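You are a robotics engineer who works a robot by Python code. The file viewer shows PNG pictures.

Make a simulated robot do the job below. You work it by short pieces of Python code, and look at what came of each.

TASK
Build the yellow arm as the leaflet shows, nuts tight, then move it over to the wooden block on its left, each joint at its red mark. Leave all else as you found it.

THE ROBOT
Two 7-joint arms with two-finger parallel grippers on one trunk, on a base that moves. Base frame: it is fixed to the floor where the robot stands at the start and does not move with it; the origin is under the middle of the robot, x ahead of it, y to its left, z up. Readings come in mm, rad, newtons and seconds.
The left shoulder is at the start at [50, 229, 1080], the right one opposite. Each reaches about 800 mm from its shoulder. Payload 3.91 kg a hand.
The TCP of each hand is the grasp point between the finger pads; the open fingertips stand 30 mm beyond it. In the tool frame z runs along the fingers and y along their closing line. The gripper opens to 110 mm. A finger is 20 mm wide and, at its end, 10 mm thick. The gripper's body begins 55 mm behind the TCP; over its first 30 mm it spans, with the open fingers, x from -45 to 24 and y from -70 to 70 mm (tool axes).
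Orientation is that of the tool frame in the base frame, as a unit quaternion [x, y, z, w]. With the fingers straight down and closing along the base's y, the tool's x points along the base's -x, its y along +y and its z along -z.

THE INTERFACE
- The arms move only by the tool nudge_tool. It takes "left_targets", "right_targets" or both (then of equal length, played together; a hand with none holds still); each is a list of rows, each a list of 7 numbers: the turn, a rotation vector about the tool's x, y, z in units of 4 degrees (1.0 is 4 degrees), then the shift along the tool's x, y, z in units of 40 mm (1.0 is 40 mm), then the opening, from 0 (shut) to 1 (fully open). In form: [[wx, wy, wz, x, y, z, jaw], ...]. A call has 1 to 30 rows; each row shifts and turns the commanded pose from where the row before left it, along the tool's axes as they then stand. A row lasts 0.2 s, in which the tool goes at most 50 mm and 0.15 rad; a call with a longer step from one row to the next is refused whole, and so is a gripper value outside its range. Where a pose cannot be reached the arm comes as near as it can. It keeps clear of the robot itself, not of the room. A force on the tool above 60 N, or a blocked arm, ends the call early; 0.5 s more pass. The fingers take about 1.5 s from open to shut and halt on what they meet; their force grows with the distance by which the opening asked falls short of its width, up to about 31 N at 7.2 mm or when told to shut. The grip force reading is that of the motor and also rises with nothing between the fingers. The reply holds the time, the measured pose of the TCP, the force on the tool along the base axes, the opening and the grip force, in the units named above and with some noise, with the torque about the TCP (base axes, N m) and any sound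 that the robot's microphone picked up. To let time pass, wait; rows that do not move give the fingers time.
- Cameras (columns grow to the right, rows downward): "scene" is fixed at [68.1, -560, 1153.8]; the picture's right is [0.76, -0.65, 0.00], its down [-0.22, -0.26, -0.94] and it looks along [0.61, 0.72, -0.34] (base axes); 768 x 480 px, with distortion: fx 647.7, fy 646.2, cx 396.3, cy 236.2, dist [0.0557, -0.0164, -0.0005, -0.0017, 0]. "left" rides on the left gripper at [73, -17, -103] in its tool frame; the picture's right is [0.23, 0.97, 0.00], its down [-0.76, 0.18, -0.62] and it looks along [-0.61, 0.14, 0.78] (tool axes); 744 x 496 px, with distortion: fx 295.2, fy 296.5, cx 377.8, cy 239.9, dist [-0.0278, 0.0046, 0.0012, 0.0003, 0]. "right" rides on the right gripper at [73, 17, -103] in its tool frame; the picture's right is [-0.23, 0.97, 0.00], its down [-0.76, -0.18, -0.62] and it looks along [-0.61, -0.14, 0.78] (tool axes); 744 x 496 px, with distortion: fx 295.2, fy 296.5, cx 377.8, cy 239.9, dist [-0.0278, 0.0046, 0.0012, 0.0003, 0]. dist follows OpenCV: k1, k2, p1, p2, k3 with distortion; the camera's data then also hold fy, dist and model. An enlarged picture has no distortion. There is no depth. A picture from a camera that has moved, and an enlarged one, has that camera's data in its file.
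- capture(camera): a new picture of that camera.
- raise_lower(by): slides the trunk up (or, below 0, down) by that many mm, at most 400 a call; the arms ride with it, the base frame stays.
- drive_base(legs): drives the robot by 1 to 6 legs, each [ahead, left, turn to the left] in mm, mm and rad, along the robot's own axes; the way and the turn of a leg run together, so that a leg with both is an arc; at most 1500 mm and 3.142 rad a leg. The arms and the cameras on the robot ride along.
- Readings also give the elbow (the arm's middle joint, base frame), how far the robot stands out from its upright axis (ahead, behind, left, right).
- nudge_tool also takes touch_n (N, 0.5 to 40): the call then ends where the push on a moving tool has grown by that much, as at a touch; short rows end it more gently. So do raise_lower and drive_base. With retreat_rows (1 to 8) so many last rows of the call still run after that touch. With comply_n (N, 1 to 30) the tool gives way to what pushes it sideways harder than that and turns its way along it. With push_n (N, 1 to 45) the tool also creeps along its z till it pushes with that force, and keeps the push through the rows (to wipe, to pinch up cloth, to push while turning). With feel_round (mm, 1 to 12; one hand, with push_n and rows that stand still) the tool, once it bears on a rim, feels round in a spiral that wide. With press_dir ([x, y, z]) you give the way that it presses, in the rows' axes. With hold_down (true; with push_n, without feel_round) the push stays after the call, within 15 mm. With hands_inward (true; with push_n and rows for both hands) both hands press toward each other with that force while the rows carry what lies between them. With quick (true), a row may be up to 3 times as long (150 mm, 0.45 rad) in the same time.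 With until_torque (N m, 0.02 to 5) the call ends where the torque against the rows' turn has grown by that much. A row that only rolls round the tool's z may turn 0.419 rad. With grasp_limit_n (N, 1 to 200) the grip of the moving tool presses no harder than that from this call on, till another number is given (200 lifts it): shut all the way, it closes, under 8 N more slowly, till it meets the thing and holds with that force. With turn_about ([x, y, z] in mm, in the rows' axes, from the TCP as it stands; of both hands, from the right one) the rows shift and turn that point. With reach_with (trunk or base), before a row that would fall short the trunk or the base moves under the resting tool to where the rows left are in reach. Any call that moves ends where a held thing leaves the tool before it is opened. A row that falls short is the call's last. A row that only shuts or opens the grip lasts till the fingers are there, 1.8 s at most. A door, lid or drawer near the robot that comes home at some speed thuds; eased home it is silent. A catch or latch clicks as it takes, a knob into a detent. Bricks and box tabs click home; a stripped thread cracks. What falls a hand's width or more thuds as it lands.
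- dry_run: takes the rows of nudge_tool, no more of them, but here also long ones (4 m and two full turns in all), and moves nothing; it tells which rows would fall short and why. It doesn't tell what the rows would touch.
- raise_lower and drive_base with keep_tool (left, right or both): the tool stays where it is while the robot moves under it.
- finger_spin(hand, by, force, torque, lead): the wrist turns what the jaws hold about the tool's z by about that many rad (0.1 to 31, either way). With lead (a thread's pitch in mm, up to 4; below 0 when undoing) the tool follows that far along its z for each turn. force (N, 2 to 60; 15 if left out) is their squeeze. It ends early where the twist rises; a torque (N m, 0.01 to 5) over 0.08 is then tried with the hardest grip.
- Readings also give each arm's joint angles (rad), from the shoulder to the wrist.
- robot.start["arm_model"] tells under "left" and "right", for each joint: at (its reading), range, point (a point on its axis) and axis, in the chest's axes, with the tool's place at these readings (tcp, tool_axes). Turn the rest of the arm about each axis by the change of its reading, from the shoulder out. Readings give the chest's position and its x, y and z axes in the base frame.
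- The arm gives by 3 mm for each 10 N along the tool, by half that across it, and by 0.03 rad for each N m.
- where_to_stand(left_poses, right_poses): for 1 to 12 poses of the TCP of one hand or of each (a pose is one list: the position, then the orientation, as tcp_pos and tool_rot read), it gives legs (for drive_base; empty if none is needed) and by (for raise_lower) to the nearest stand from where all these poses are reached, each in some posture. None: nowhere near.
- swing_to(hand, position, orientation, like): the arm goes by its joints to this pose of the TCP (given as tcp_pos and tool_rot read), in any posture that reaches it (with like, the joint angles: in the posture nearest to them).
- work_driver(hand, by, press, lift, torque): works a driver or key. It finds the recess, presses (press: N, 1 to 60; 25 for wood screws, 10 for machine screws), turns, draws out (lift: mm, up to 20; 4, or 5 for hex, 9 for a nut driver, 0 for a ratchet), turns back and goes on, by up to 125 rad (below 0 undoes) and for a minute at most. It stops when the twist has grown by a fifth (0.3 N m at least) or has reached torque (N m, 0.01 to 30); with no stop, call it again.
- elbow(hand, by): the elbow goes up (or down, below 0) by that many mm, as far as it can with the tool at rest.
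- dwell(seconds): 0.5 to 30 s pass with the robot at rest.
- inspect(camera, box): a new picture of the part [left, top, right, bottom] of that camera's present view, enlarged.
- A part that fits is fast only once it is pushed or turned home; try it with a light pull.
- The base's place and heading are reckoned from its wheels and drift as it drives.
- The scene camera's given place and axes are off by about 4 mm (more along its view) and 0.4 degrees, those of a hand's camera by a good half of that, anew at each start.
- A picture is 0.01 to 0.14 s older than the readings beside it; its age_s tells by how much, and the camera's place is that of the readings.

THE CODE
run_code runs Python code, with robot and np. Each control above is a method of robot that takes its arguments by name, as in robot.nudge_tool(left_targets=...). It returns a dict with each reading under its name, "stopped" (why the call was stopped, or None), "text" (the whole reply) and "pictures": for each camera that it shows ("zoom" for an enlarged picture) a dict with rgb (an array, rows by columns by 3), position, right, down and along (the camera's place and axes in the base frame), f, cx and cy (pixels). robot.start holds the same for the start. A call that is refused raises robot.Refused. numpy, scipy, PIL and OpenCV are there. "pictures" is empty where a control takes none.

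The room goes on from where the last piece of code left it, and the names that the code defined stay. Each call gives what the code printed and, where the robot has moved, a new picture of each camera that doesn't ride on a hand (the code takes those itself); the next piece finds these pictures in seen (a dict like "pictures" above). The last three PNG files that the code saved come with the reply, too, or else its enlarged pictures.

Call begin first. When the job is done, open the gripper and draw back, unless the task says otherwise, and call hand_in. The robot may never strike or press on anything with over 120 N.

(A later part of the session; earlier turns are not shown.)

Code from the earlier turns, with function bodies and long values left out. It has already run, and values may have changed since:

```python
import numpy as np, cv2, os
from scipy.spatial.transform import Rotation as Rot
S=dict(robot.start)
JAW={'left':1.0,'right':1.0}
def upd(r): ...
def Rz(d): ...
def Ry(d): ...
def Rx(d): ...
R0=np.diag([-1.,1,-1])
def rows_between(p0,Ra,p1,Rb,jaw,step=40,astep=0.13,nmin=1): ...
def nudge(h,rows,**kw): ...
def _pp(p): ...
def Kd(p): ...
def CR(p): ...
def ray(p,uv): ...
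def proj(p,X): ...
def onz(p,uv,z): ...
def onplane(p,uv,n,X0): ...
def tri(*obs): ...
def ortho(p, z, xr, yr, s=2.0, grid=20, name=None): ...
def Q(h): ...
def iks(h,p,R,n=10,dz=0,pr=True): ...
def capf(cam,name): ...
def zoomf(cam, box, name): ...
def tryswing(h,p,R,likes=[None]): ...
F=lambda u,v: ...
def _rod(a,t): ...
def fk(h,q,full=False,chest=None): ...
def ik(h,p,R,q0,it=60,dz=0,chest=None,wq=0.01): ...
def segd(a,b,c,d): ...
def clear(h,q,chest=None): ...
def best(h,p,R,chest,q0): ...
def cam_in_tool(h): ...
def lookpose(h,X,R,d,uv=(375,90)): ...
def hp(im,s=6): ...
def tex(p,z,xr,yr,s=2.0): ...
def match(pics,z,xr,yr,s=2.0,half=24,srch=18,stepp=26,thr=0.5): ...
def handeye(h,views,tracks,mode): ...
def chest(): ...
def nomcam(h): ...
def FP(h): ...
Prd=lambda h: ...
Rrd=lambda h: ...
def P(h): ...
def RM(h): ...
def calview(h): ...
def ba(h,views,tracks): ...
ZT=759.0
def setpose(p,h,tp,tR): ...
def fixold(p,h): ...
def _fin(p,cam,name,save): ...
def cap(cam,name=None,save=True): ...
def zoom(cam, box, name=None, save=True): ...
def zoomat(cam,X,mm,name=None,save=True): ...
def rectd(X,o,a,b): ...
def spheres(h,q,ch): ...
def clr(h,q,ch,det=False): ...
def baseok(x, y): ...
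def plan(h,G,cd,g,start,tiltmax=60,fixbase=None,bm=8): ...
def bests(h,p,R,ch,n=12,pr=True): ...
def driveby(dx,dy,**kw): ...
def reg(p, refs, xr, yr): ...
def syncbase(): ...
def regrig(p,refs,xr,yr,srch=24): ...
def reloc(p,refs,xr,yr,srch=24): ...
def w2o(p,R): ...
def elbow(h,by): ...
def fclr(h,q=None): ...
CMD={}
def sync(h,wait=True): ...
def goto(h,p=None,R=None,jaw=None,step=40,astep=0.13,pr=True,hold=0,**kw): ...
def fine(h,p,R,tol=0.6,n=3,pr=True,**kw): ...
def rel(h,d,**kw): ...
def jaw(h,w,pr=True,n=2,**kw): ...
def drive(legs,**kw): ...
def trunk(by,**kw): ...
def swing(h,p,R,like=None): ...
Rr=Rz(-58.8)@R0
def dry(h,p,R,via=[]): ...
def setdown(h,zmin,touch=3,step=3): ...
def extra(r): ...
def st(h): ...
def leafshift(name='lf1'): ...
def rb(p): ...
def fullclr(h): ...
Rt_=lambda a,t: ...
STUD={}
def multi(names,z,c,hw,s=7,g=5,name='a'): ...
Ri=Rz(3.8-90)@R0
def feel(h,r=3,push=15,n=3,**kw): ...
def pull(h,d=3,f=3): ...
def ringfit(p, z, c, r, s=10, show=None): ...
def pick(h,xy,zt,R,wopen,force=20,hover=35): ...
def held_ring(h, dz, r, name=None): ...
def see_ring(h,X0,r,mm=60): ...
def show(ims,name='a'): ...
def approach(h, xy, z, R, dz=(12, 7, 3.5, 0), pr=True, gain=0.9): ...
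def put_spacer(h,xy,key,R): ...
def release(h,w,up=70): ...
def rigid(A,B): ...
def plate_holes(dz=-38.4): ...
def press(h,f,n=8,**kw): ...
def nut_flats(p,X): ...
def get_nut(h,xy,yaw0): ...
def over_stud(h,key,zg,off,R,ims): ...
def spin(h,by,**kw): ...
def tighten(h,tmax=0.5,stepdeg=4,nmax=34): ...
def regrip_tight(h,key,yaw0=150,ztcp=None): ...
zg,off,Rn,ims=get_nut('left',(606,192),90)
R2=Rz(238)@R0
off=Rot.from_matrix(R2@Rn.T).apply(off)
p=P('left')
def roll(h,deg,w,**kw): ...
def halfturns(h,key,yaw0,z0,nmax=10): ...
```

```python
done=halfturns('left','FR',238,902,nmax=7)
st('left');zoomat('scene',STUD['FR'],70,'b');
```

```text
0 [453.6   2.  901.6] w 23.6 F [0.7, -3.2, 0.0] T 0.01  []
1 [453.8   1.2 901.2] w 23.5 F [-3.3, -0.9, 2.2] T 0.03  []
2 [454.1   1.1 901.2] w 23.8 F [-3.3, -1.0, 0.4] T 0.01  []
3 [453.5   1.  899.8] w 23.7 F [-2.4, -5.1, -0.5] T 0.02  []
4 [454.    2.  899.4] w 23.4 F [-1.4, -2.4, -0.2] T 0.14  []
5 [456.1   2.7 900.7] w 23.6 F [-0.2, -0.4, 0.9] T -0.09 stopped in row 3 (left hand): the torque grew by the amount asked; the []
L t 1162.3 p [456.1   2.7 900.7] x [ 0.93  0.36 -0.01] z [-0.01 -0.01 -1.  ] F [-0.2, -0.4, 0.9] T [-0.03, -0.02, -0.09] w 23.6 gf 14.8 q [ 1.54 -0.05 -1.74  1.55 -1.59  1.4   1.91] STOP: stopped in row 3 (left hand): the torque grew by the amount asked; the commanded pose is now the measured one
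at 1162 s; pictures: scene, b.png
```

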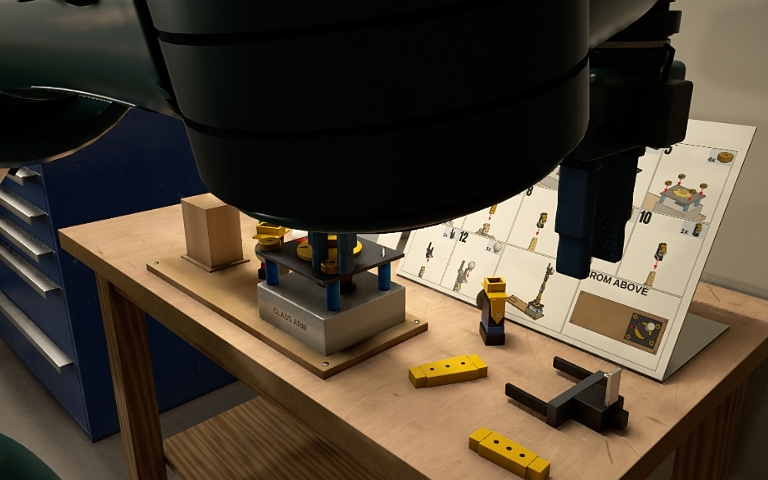

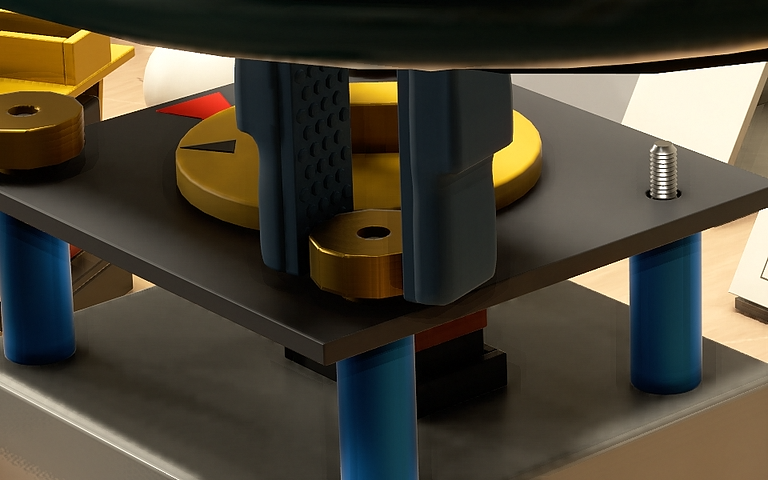

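```python
jaw('left',31,pr=False)
regrip_tight('left','FR',238,899)
st('left')
```

```text
nut [453.08   0.38 878.5 ] flat 12.8
approach errs [[-0.2, -0.5, -0.6], [-0.4, -0.8, -0.1]] rot [-0.09 -0.12  0.09]
L t 1169.0 p [453.9   1.5 898.2] x [0.3  0.95 0.  ] z [-0.  0. -1.] F [1.5, 0.2, 0.0] T [0.01, -0.01, 0.01] w 33.5 gf 0.0 q [ 1.53 -0.06 -1.74  1.54 -1.6   1.4   2.82]
4:0.00/23.2 7:0.13/23.1 11:0.14/23.1 16:0.17/23.1 19:0.13/23.1 24:0.17/23.1 27:0.23/23.1 32:0.20/23.1 35:0.21/23.1 40:0.20/23.1 43:0.25/23.1 48:0.21/23.1 51:0.23/23.1 55:0.24/23.1 59:0.25/23.1 64:0.19/23.1 68:0.21/23.1 71:0.27/23.1 75:0.27/23.1 79:0.29/23.1 83:0.29/23.1 87:0.23/23.1 91:0.24/23.1 95:0.32/23.1 99:0.33/23.1 103:0.28/23.1 107:0.29/23.1 111:0.31/23.1 115:0.34/23.1 119:0.30/23.1 123:0.39/23.1 127:0.37/23.1 131:0.36/23.2 135:0.47/23.2
L t 1188.9 p [454.2   2.1 899.2] x [ 0.46 -0.89  0.  ] z [ 0.  0. -1.] F [0.9, 3.1, 0.5] T [0.04, 0.03, 0.47] w 23.2 gf 31.3 q [ 1.54 -0.05 -1.75  1.55 -1.6   1.39  0.47]
at 1189 s; pictures: scene, a.png
```

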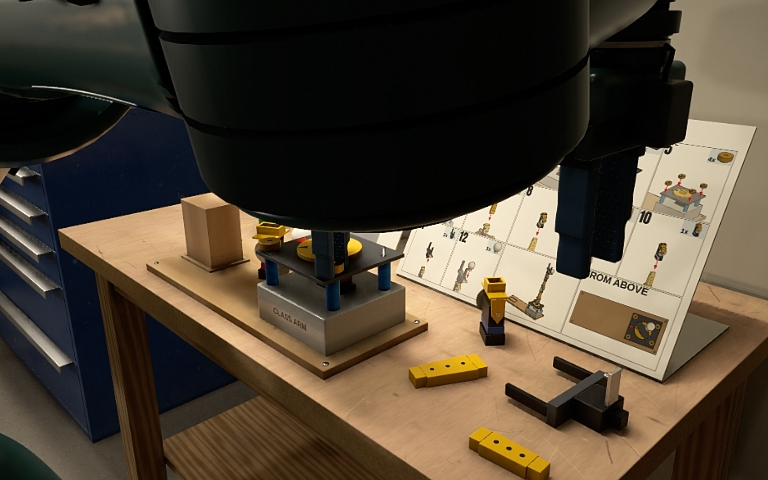

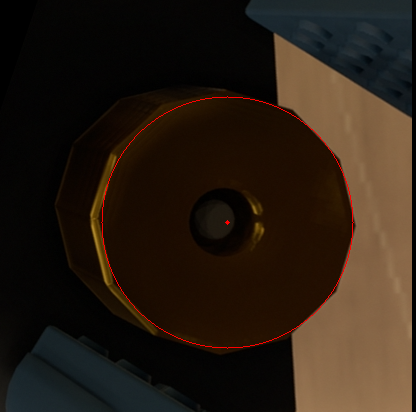

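```python
tighten('left',nmax=8)
release('left',30,60)
zg,off,Rn,ims=get_nut('left',(648,217),90)
R2=Rz(130)@R0
off=Rot.from_matrix(R2@Rn.T).apply(off)
p=P('left');goto('left',[p[0]-10,p[1],960],Rn,pr=False);goto('left',[534,8,960],R2)
over_stud('left','BR',zg,off,R2,ims)
if P('left')[2]-(zg-ZT)>872: feel('left',2.5,5);print('nut bottom z',round(P('left')[2]-(zg-ZT),1))
zoomat('scene',STUD['BR'],70,'b');
```

```text
3:0.40/23.2 7:0.44/23.2 11:0.37/23.9 16:0.35/24.3
nut [647.95 219.65 771.  ] flat -3.2 yaw 86.8
approach errs [[-0.4, -0.7, 1.4], [0.2, 1.3, -0.5], [1.1, 1.1, -0.5]] rot [0.16 0.41 0.29]
L t 1203.7 p [647.6 218.9 793.2] x [-0.05 -1.    0.  ] z [ 0.01 -0.   -1.  ] F [0.1, 0.5, 0.3] T [0.0, 0.01, -0.03] w 23.3 gf 18.6 q [ 1.33  0.23 -1.75  0.93 -1.63  1.24 -0.94]
held [-0.15  0.95  0.  ]
L t 1208.4 p [533.4   9.4 957. ] x [ 0.64 -0.77 -0.  ] z [ 0.  0. -1.] F [0.2, 0.4, -0.5] T [-0.02, 0.0, 0.0] w 23.3 gf 18.0 q [ 1.62 -0.07 -1.67  1.27 -1.49  1.49  0.41]
stud [534.76   6.4  878.  ] [534.21   7.65 878.26]
approach errs [[-0.1, -0.3, 0.1], [-0.3, -0.5, -0.1], [0.3, -0.6, 0.5], [-1.0, 0.7, -1.7]] rot [0.07 0.08 0.39]
L t 1215.2 p [536.2   5.9 910.9] x [ 0.64 -0.77  0.  ] z [ 0. -0. -1.] F [0.0, 0.1, 0.9] T [-0.01, 0.0, -0.01] w 23.3 gf 18.0 q [ 1.54 -0.1  -1.73  1.22 -1.55  1.42  0.39] STOP: touch
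nut bottom z 876.7
L t 1220.6 p [534.1   7.8 904.6] x [ 0.65 -0.76  0.  ] z [-0.   -0.01 -1.  ] F [-0.3, -1.3, 0.0] T [-0.05, 0.02, 0.04] w 23.4 gf 18.2 q [ 1.53 -0.09 -1.74  1.24 -1.55  1.4   0.41] STOP: stopped in row 3 (left hand): it sank and bears again, or is held from two sides; the commanded pose is now the measured one the left tool went since the first touch: [-2.1, 2.5, -7.2]
   mean [-0.28, -0.38, 3.78]
nut bottom z 870.4
at 1221 s; pictures: scene, a.png, b.png
```

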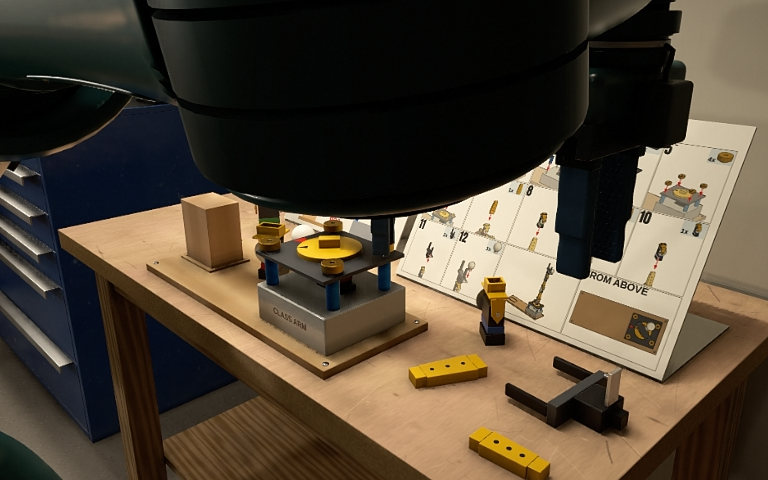

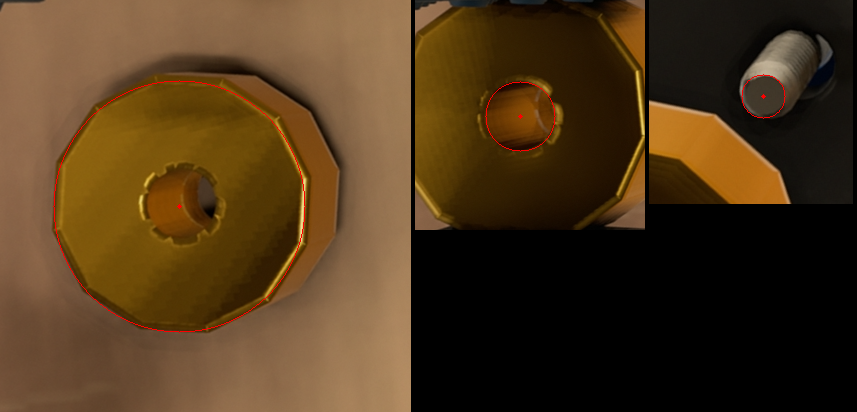

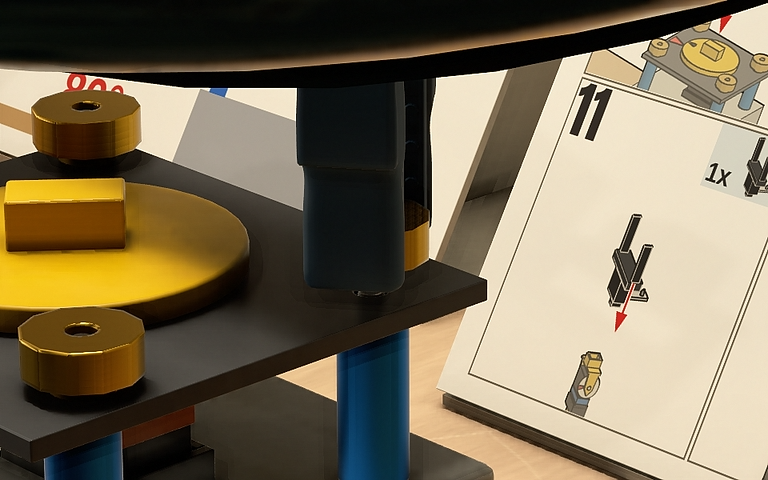

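```python
done=halfturns('left','BR',130,904,nmax=11)
zoomat('scene',STUD['BR'],70,'b')
if done:
    jaw('left',30,pr=False)
    regrip_tight('left','BR',130,899)
st('left')
```

```text
0 [534.5   7.9 903.8] w 23.3 F [-2.3, 1.3, 0.1] T 0.04  []
1 [534.1   7.2 902.9] w 23.5 F [-2.2, -2.1, -0.7] T 0.01  []
2 [533.9   7.4 902.9] w 23.9 F [1.8, -2.6, -0.1] T 0.01  []
3 [533.4   7.  902. ] w 23.6 F [-1.5, 2.4, 2.7] T 0.02  []
4 [533.5   7.5 900.8] w 23.7 F [-1.8, 3.6, -0.1] T 0.04  []
5 [533.7   7.6 902.3] w 23.5 F [-2.4, -1.5, -0.6] T 0.02  []
6 [533.7   7.4 900.7] w 23.1 F [-1.3, -3.6, 1.0] T -0.01  []
7 [533.4   7.6 898.4] w 23.6 F [-2.4, -0.2, 0.6] T 0.02  []
8 [534.    7.5 901.6] w 23.5 F [-0.3, -0.2, -0.6] T -0.07 stopped in row 4 (left hand): the torque grew by the amount asked; the []
nut [532.96   7.5  878.5 ] flat -12.3
approach errs [[-0.6, -0.2, -0.9], [0.3, -0.8, 0.1]] rot [-0.06  0.1   0.27]
L t 1321.3 p [533.2   7.6 898.7] x [ 0.74 -0.68 -0.  ] z [ 0.  0. -1.] F [-0.1, -0.9, 1.1] T [0.0, -0.01, -0.01] w 33.3 gf 0.0 q [ 1.56 -0.1  -1.79  1.23 -1.51  1.36  0.53]
3:0.15/24.8 7:0.11/24.9 11:0.03/24.3 15:0.01/24.0 20:-0.10/23.8 23:0.14/23.1 28:0.20/23.2 31:0.19/23.2 36:0.21/23.2 39:0.22/23.2 43:0.20/23.2 47:0.18/23.2 51:0.28/23.2 55:0.23/23.2 59:0.24/23.2 63:0.22/23.2 67:0.22/23.2 71:0.24/23.2 75:0.26/23.2 79:0.27/23.2 83:0.27/23.4 87:0.30/23.4 91:0.28/23.4 95:0.33/23.4 99:0.31/23.4 103:0.30/23.5 107:0.36/23.5 111:0.39/23.5 115:0.34/23.5 119:0.31/24.0
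L t 1339.3 p [533.7   7.  897.9] x [-0.95 -0.32 -0.01] z [ 0.01  0.   -1.  ] F [2.7, 1.9, 0.1] T [-0.03, -0.07, 0.31] w 24.0 gf 30.6 q [ 1.54 -0.1  -1.77  1.24 -1.55  1.38 -1.54]
at 1339 s; pictures: scene, b.png, a.png
```

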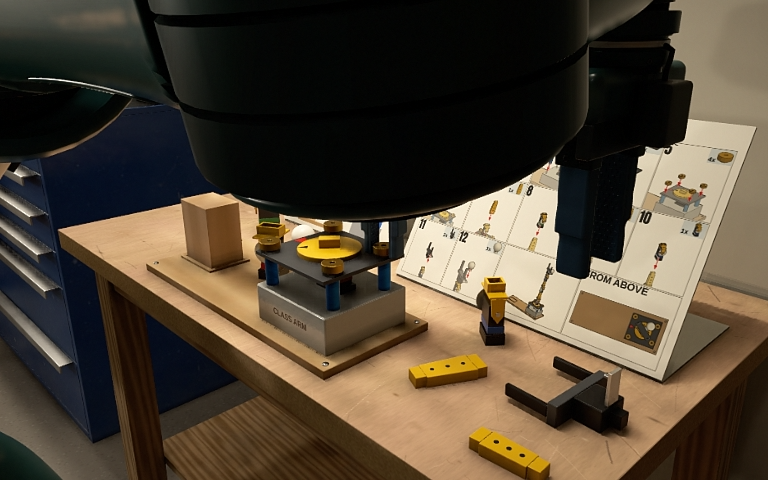

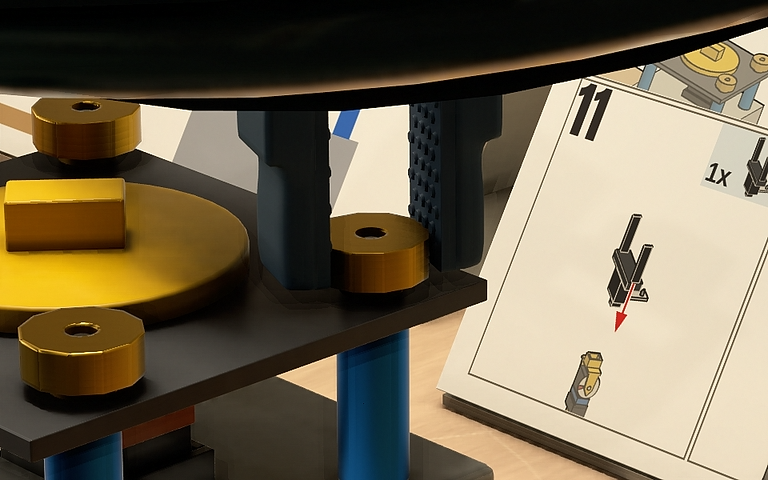

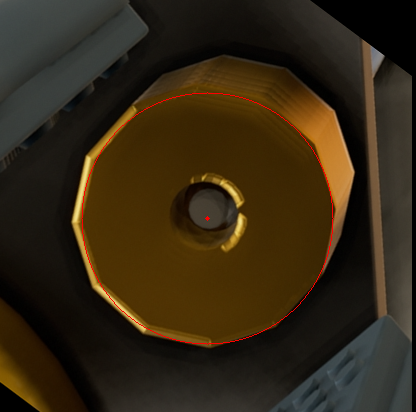

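```python
jaw('left',30,pr=False)
regrip_tight('left','BR',130,899)
release('left',30,60)
s=STUD['FL'];goto('left',[s[0],s[1],955],Rz(150)@R0,pr=False);goto('left',[s[0],s[1],915],Rz(150)@R0,jaw=33/110,pr=False)
regrip_tight('left','FL',150,899)
release('left',33,70)
zoomat('scene',[490,60,865],190,'b');
```

```text
nut [533.06   7.4  878.5 ] flat -13.4
approach errs [[0.6, -0.6, 0.0], [0.2, 0.0, 0.5]] rot [-0.26 -0.03 -0.1 ]
L t 1347.7 p [534.    8.3 899.6] x [ 0.73 -0.69 -0.  ] z [-0.  0. -1.] F [-0.3, 0.7, 0.1] T [0.01, 0.0, -0.01] w 33.0 gf 0.1 q [ 1.56 -0.1  -1.78  1.23 -1.51  1.37  0.52]
4:0.13/25.1 8:0.11/24.7 12:0.04/24.3 16:-0.06/23.7 20:0.08/23.5 24:0.29/23.5 27:0.48/23.3 31:0.40/23.4 35:0.41/23.4 39:0.37/23.8 43:0.40/24.3
nut [435.72 111.16 878.5 ] flat -12.2
approach errs [[0.6, 1.1, 0.5], [-0.0, -0.1, 0.4]] rot [-0.05 -0.13  0.02]
L t 1365.0 p [436.1 110.4 900. ] x [ 0.74 -0.67 -0.  ] z [-0.  0. -1.] F [0.3, -0.1, 1.1] T [-0.01, 0.01, 0.02] w 33.6 gf 0.1 q [ 1.62  0.28 -1.83  1.92 -1.61  1.32  0.84]
4:0.13/24.7 8:0.03/24.6 12:-0.04/24.2 16:-0.08/23.9 20:0.04/23.4 24:0.28/23.3 27:0.34/23.3 31:0.42/23.3 35:0.47/23.8 40:0.25/24.2
at 1375 s; pictures: scene, a.png, b.png
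```

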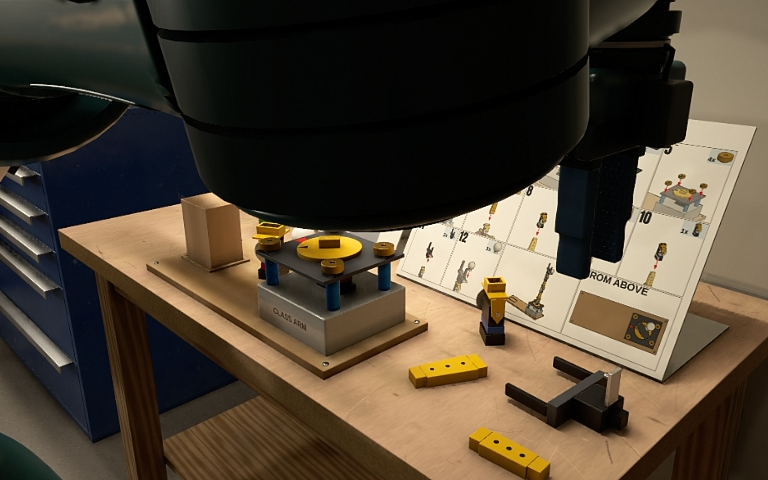

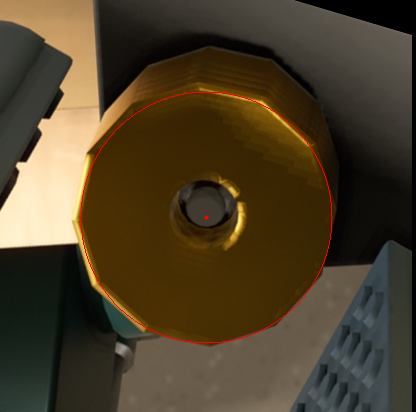

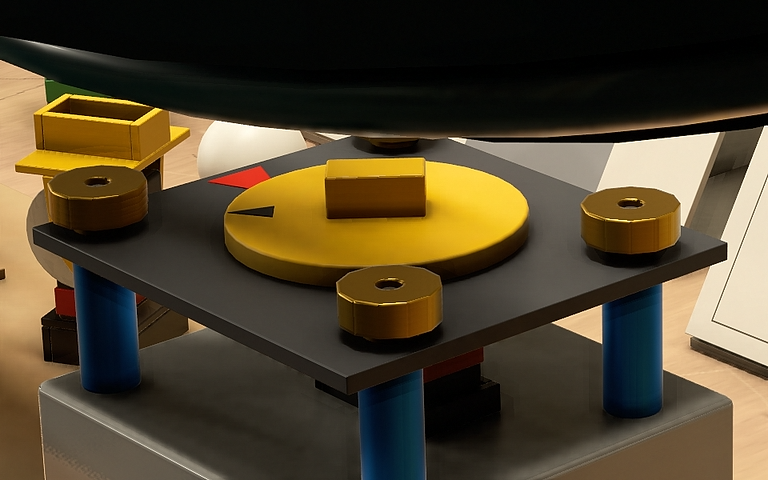

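```python
goto('left',[440,200,1020],Rz(120)@R0,pr=False);goto('left',[430,520,1040],Rz(110)@R0)
goto('right',[470,-150,1020],Ri);elbow('right',50)
Rj=Rz(-36.2)@R0
goto('right',[490,60,965],Rj,jaw=40/110);sync('right');zoomat('right',[490,60,885],90,'k1',save=False)
goto('right',[490,60,965],Rz(-140)@R0);sync('right');zoomat('right',[490,60,885],90,'k2',save=False)
goto('right',[507,236,965],Rz(-140)@R0);goto('right',[507,236,935],Rz(-140)@R0);sync('right');zoomat('right',[507,236,845],100,'j2',save=False)
goto('right',[507,236,935],Rr);sync('right');zoomat('right',[507,236,845],100,'j1',save=False)
multi(['k1','k2'],885.5,(490,60),(22,22),10,name='a');multi(['j1','j2'],852.5,(507,236),(30,30),8,name='b')
```

```text
L t 1378.2 p [ 429.3  522.1 1039.3] x [ 0.34 -0.94 -0.  ] z [-0.01 -0.   -1.  ] F [-0.3, -0.7, -0.5] T [0.03, -0.01, 0.03] w 33.0 gf 0.1 q [ 1.88  1.46 -1.66  1.93 -1.46  1.77 -0.8 ]
R t 1379.6 p [ 471.9 -147.5 1016.6] x [-0.07  1.   -0.01] z [-0.   -0.01 -1.  ] F [0.2, 0.0, -0.2] T [-0.02, -0.01, -0.01] w 32.0 gf 0.1 q [ 1.6   1.1  -1.42  2.13 -1.47  1.72 -0.55]
R t 1380.7 p [ 472.4 -147.6 1016.8] x [-0.07  1.   -0.  ] z [ 0. -0. -1.] F [0.3, -0.4, 0.0] T [-0.03, -0.02, 0.01] w 32.0 gf 0.2 q [ 1.98  1.09 -1.86  2.13 -1.38  1.54 -0.58]
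   elbow [302.7, -402.1, 1212.1]
R t 1382.5 p [490.3  61.5 962.4] x [-0.81  0.59 -0.  ] z [-0.   -0.01 -1.  ] F [-0.2, 0.0, -0.8] T [-0.01, -0.03, -0.01] w 40.0 gf 0.0 q [ 1.77  0.4  -1.81  1.84 -1.43  1.38 -1.05]
R t 1386.1 p [490.8  59.3 965. ] x [0.76 0.65 0.  ] z [ 0. -0. -1.] F [-0.5, 1.1, 0.2] T [0.01, 0.0, 0.01] w 40.0 gf 0.1 q [ 1.86  0.39 -1.9   1.85 -1.36  1.29  0.74]
R t 1388.2 p [506.7 236.4 964.6] x [ 0.76  0.65 -0.  ] z [-0. -0. -1.] F [0.4, 1.0, 0.4] T [0.02, 0.02, 0.0] w 40.0 gf 0.0 q [ 1.77 -0.18 -1.83  1.22 -1.28  1.37  0.69]
R t 1389.0 p [506.6 235.2 933.2] x [0.76 0.65 0.  ] z [-0.  0. -1.] F [-0.7, -0.1, -0.2] T [0.0, 0.0, -0.03] w 40.0 gf 0.1 q [ 1.72 -0.18 -1.87  1.22 -1.32  1.32  0.7 ]
R t 1392.1 p [508.1 237.  935.9] x [-0.51  0.86  0.  ] z [ 0.  0. -1.] F [-0.2, -0.3, 0.0] T [0.0, -0.01, 0.0] w 40.0 gf 0.1 q [ 1.66 -0.17 -1.79  1.21 -1.4   1.39 -0.7 ]
at 1393 s; pictures: scene, a.png, b.png
```

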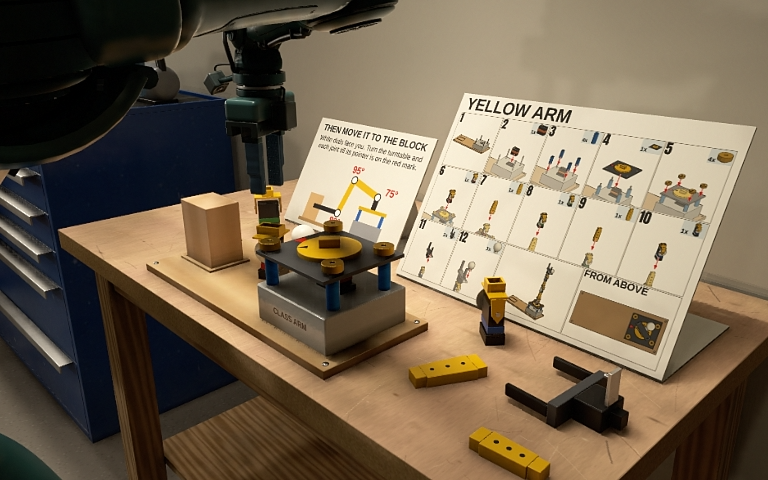

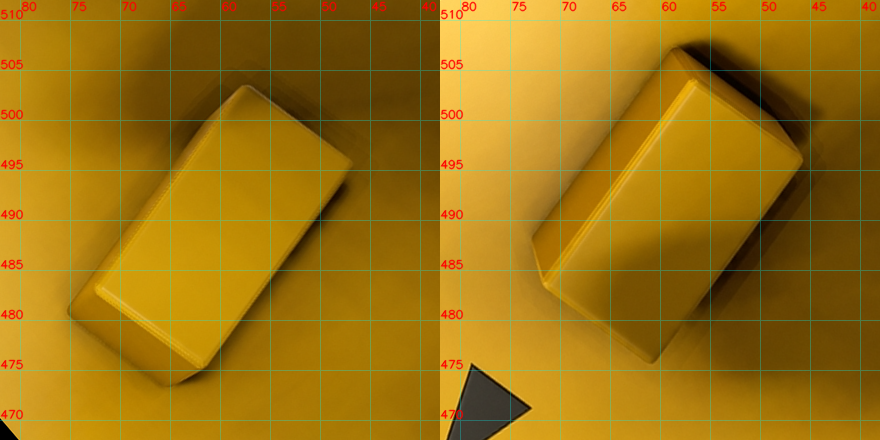

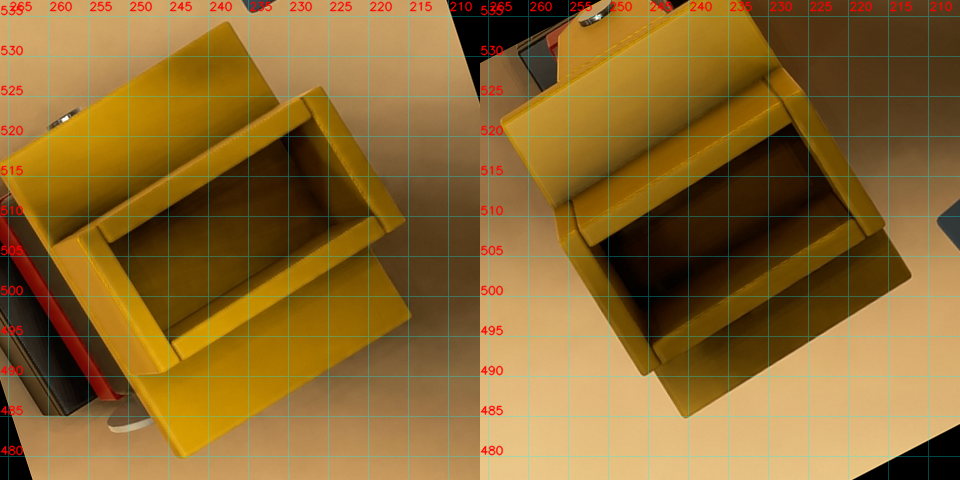

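```python
def pick2(h,xy,zt,R,wopen,force=200,hover=22):
    jaw(h,wopen,pr=False,n=1);sync(h)
    approach(h,xy,zt+hover-10,R,dz=(10,5,0))
    goto(h,CMD[h][0]+[0,0,zt-P(h)[2]],step=4,touch_n=4,hold=1,pr=False)
    if S['stopped']: print('touched at',P(h))
    jaw(h,0,grasp_limit_n=force,n=3);return P(h)
Rr=Rz(-58)@R0;Rj=Rz(-36.3)@R0
pg=pick2('right',(508.2,235.7),872,Rr,36)
rel('right',[0,0,40],step=10,pr=False);rel('right',[0,0,110],step=25)
goto('right',[489.7,59.2,1015],Rj,step=25);sync('right')
zb=pg[2]-770.5
approach('right',(489.7,59.2),885.5+zb+3,Rj)
zoomat('right',[489.7,59.2,895],90,'a');zoomat('scene',[489.7,59.2,915],100,'b');
```

```text
approach errs [[0.3, 0.4, 1.1], [-1.4, -0.1, -1.2], [0.4, 0.1, 0.3]] rot [ 0.05  0.1  -0.18]
R t 1398.0 p [506.6 235.4 871.4] x [-0.53  0.85  0.  ] z [-0. -0. -1.] F [-0.8, 0.4, 0.1] T [0.02, 0.02, 0.0] w 19.7 gf 30.9 q [ 1.55 -0.19 -1.87  1.17 -1.48  1.29 -0.72]
R t 1400.8 p [ 507.6  235.6 1020.4] x [-0.53  0.85 -0.  ] z [-0. -0. -1.] F [-0.5, 0.3, -1.2] T [-0.01, 0.02, 0.0] w 19.7 gf 31.1 q [ 1.8  -0.16 -1.68  1.2  -1.31  1.52 -0.74]
R t 1402.8 p [ 488.8   59.9 1013.9] x [-0.81  0.59 -0.  ] z [-0.   -0.01 -1.  ] F [0.6, -1.1, -1.4] T [0.01, -0.05, 0.0] w 19.7 gf 31.5 q [ 1.81  0.42 -1.69  1.84 -1.36  1.5  -1.06]
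approach errs [[1.1, 0.6, 0.2], [-0.2, 0.4, 0.4], [-0.7, 0.3, -0.4], [0.0, -0.6, -0.6]] rot [ 0.21 -0.15 -0.27]
at 1405 s; pictures: scene, a.png, b.png
```

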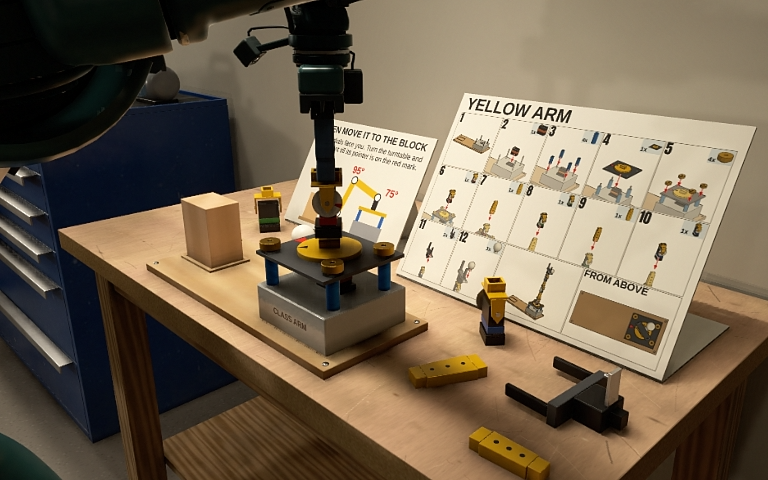

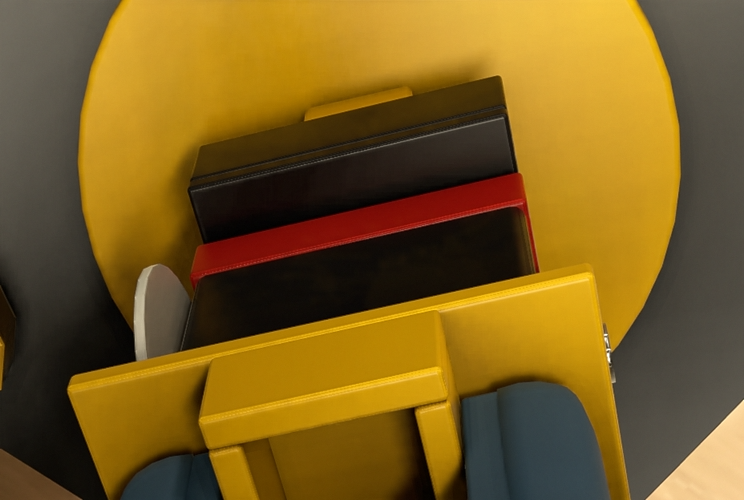

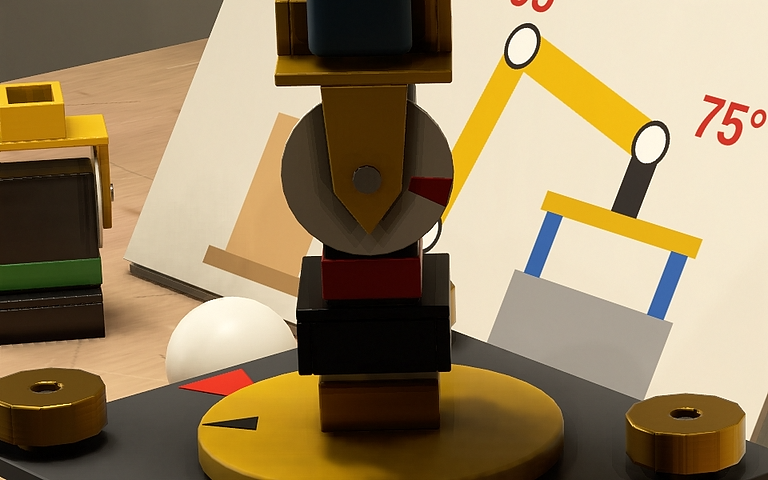

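```python
import inspect as _i
st('right'); st('left')
```

```text
R t 1405.4 p [489.7  59.8 989.9] x [-0.81  0.59 -0.  ] z [-0. -0. -1.] F [0.1, -0.6, -0.9] T [0.01, 0.0, -0.02] w 19.7 gf 31.0 q [ 1.77  0.42 -1.72  1.84 -1.41  1.47 -1.06]
L t 1405.4 p [ 429.6  521.9 1039.3] x [ 0.34 -0.94 -0.01] z [-0.01  0.   -1.  ] F [-0.7, 0.1, 0.0] T [0.02, -0.01, -0.02] w 33.0 gf 0.1 q [ 1.92  1.46 -1.7   1.93 -1.46  1.77 -0.8 ]
at 1405 s; pictures: none, as the robot has not moved
```

```python
sync('right')
goto('right',[490.3,59.2,988.5],Rj,step=3,hold=1)
r=goto('right',[490.3,59.2,974],step=2,touch_n=5);print(extra(r))
zoomat('scene',[489.7,59.2,900],110,'a.png')
```

```text
R t 1406.3 p [490.   58.9 988.4] x [-0.81  0.59 -0.  ] z [ 0.  0. -1.] F [0.2, -0.3, -0.6] T [-0.02, -0.05, 0.0] w 19.7 gf 31.0 q [ 1.77  0.43 -1.72  1.85 -1.42  1.46 -1.05]
R t 1408.2 p [490.6  59.  976.3] x [-0.8   0.59  0.  ] z [-0. -0. -1.] F [-1.8, -0.5, 1.2] T [-0.04, 0.24, -0.05] w 19.7 gf 30.8 q [ 1.77  0.42 -1.75  1.84 -1.42  1.43 -1.05]
[]
at 1408 s; pictures: scene, a.png.png
```

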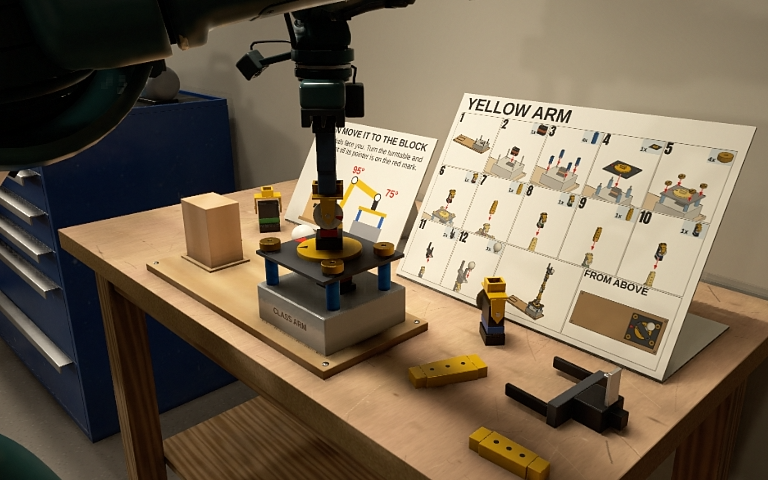

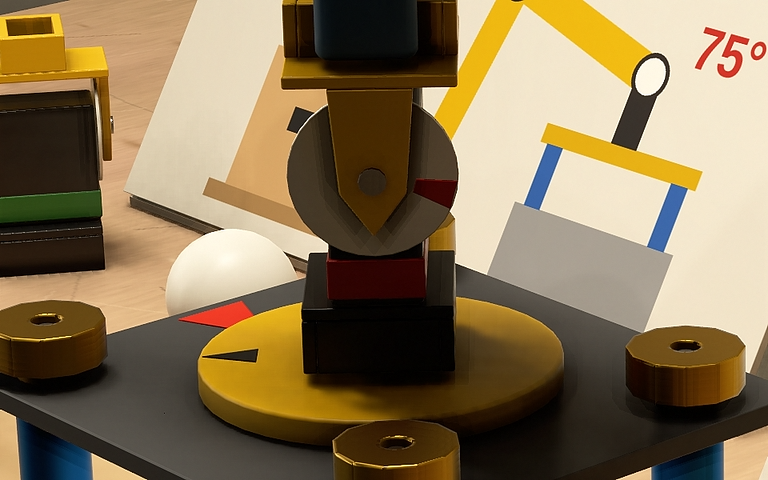

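```python
print(S['stopped'])
r=press('right',18,n=10);print(r['text'][-600:])
```

```text
None
R t 1410.5 p [490.7  59.3 973.1] x [-0.81  0.59  0.  ] z [-0.  0. -1.] F [-2.8, -0.4, 18.7] T [-0.13, 0.31, -0.02] w 19.7 gf 31.2 q [ 1.76  0.42 -1.76  1.85 -1.43  1.42 -1.05] heard: snap
   moved [ 0.1  0.3 -3.2] mean [-2.79, -1.07, 14.86]
e: [-2.8, -0.4, 18.7]
right_mean force: [-2.79, -1.07, 14.86]
right_wrist_torque: [-0.13, 0.31, -0.02]
right_grip_width: 19.7
right_finger_force: 31.2
right_joint angles: [1.759, 0.422, -1.756, 1.848, -1.433, 1.419, -1.051]
right_elbow: [432.9, -238.6, 1201.2]
right joints allow a turn about the tool's z of: [4.538, -1.92]
trunk travel left (down, up): [-374.0, 129.0]
robot x, y, heading: [79.6, 86.9, 0.05]
stands out: [459.0, 295.0, 595.0, 397.0]
chest position: [81.5, 83.0, 1153.9]
chest axes: [[0.9988, 0.0486, 0.0015], [-0.0486, 0.9988, 0.0], [-0.0015, 0.0, 1.0]]
heard: snap
stops so far: 1
at 1411 s; pictures: scene
```

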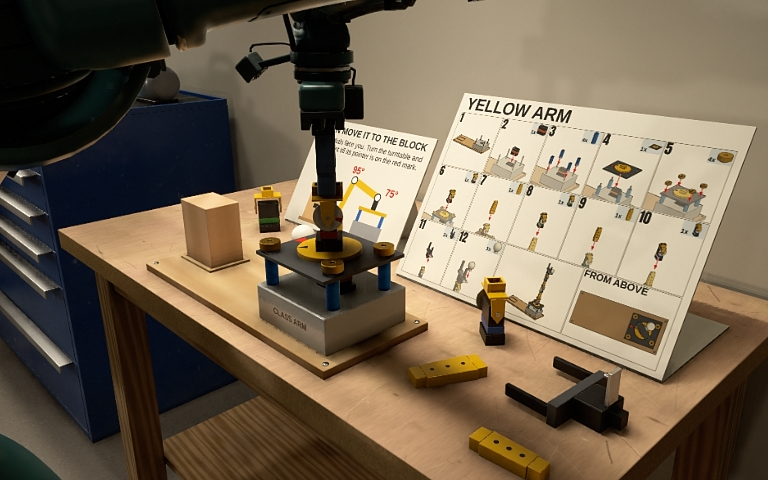

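```python
sync('right');rel('right',[0,0,2],step=1,hold=3);print(S['right_mean force'])
pull('right',3,3)
zoomat('scene',[489.7,59.2,900],110,'a')
```

```text
R t 1412.1 p [490.4  59.4 972.6] x [-0.81  0.59 -0.  ] z [ 0.  0. -1.] F [-2.9, -0.3, 11.4] T [-0.04, 0.18, 0.01] w 19.7 gf 30.7 q [ 1.76  0.42 -1.75  1.85 -1.44  1.42 -1.05]
[-2.86, -0.88, 12.8]
pull: stop False moved [-0.6  0.  -0.1] F [-2.6, 0.1, 8.3] from [-2.84 -0.85 12.19] []
at 1414 s; pictures: scene, a.png
```

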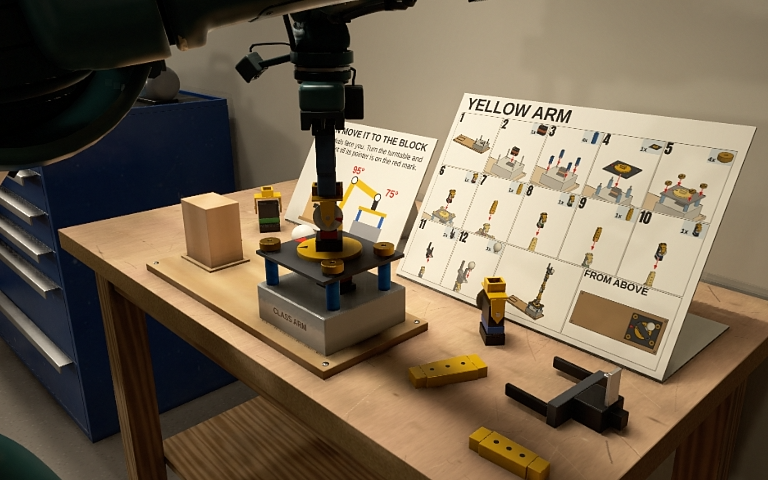

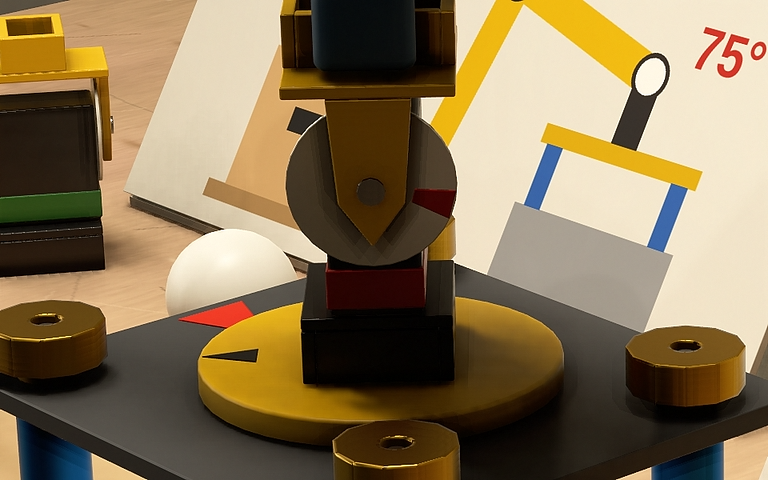

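```python
def pulltest(h,d=(0,0,1),fmax=3,n=10):
    d=np.array(d,float);p0=P(h)
    for i in range(n):
        r=nudge(h,[[0,0,0,*(RM(h).T@d/40),float(JAW[h])]]+[[0,0,0,0,0,0,float(JAW[h])]]*2)
        F=np.array(S.get(h+'_mean force',S[h+'_contact_force']));f=F@d
        print(i,(P(h)-p0).round(1),F.round(1),extra(r))
        if f<-fmax: break
    CMD[h]=FP(h)
pulltest('right')
```

```text
0 [ 0. -0. -0.] [-3.1  0.3  6.8] []
1 [ 0. -0. -0.] [-2.9  0.8  4.1] []
2 [ 0.3 -0.   0.1] [-4.  -0.6  1.9] []
3 [-0.2 -0.1  0.6] [-2.7  0.7 -0.1] []
4 [-0.2 -0.1  0.6] [-2.7  1.8 -2.5] []
5 [-0.6 -0.1  0.6] [-2.9  2.1 -3.8] []
at 1418 s; pictures: scene
```

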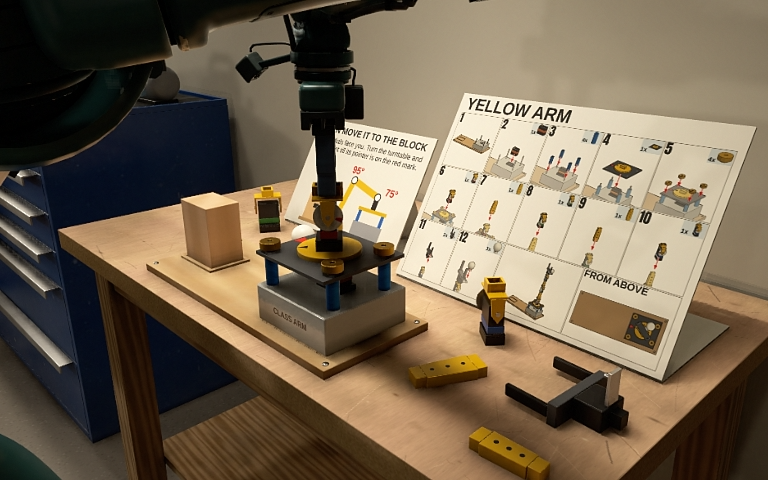

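```python
print('TCP at seat',P('right'))
release('right',45,70)
cap('right','r1')
zoom('scene',[400,190,560,290],'l1')
zoom('scene',[395,230,625,345],'l2')
```

```text
TCP at seat [489.21  59.35 973.12]
at 1421 s; pictures: scene, r1.png, l1.png, l2.png
```

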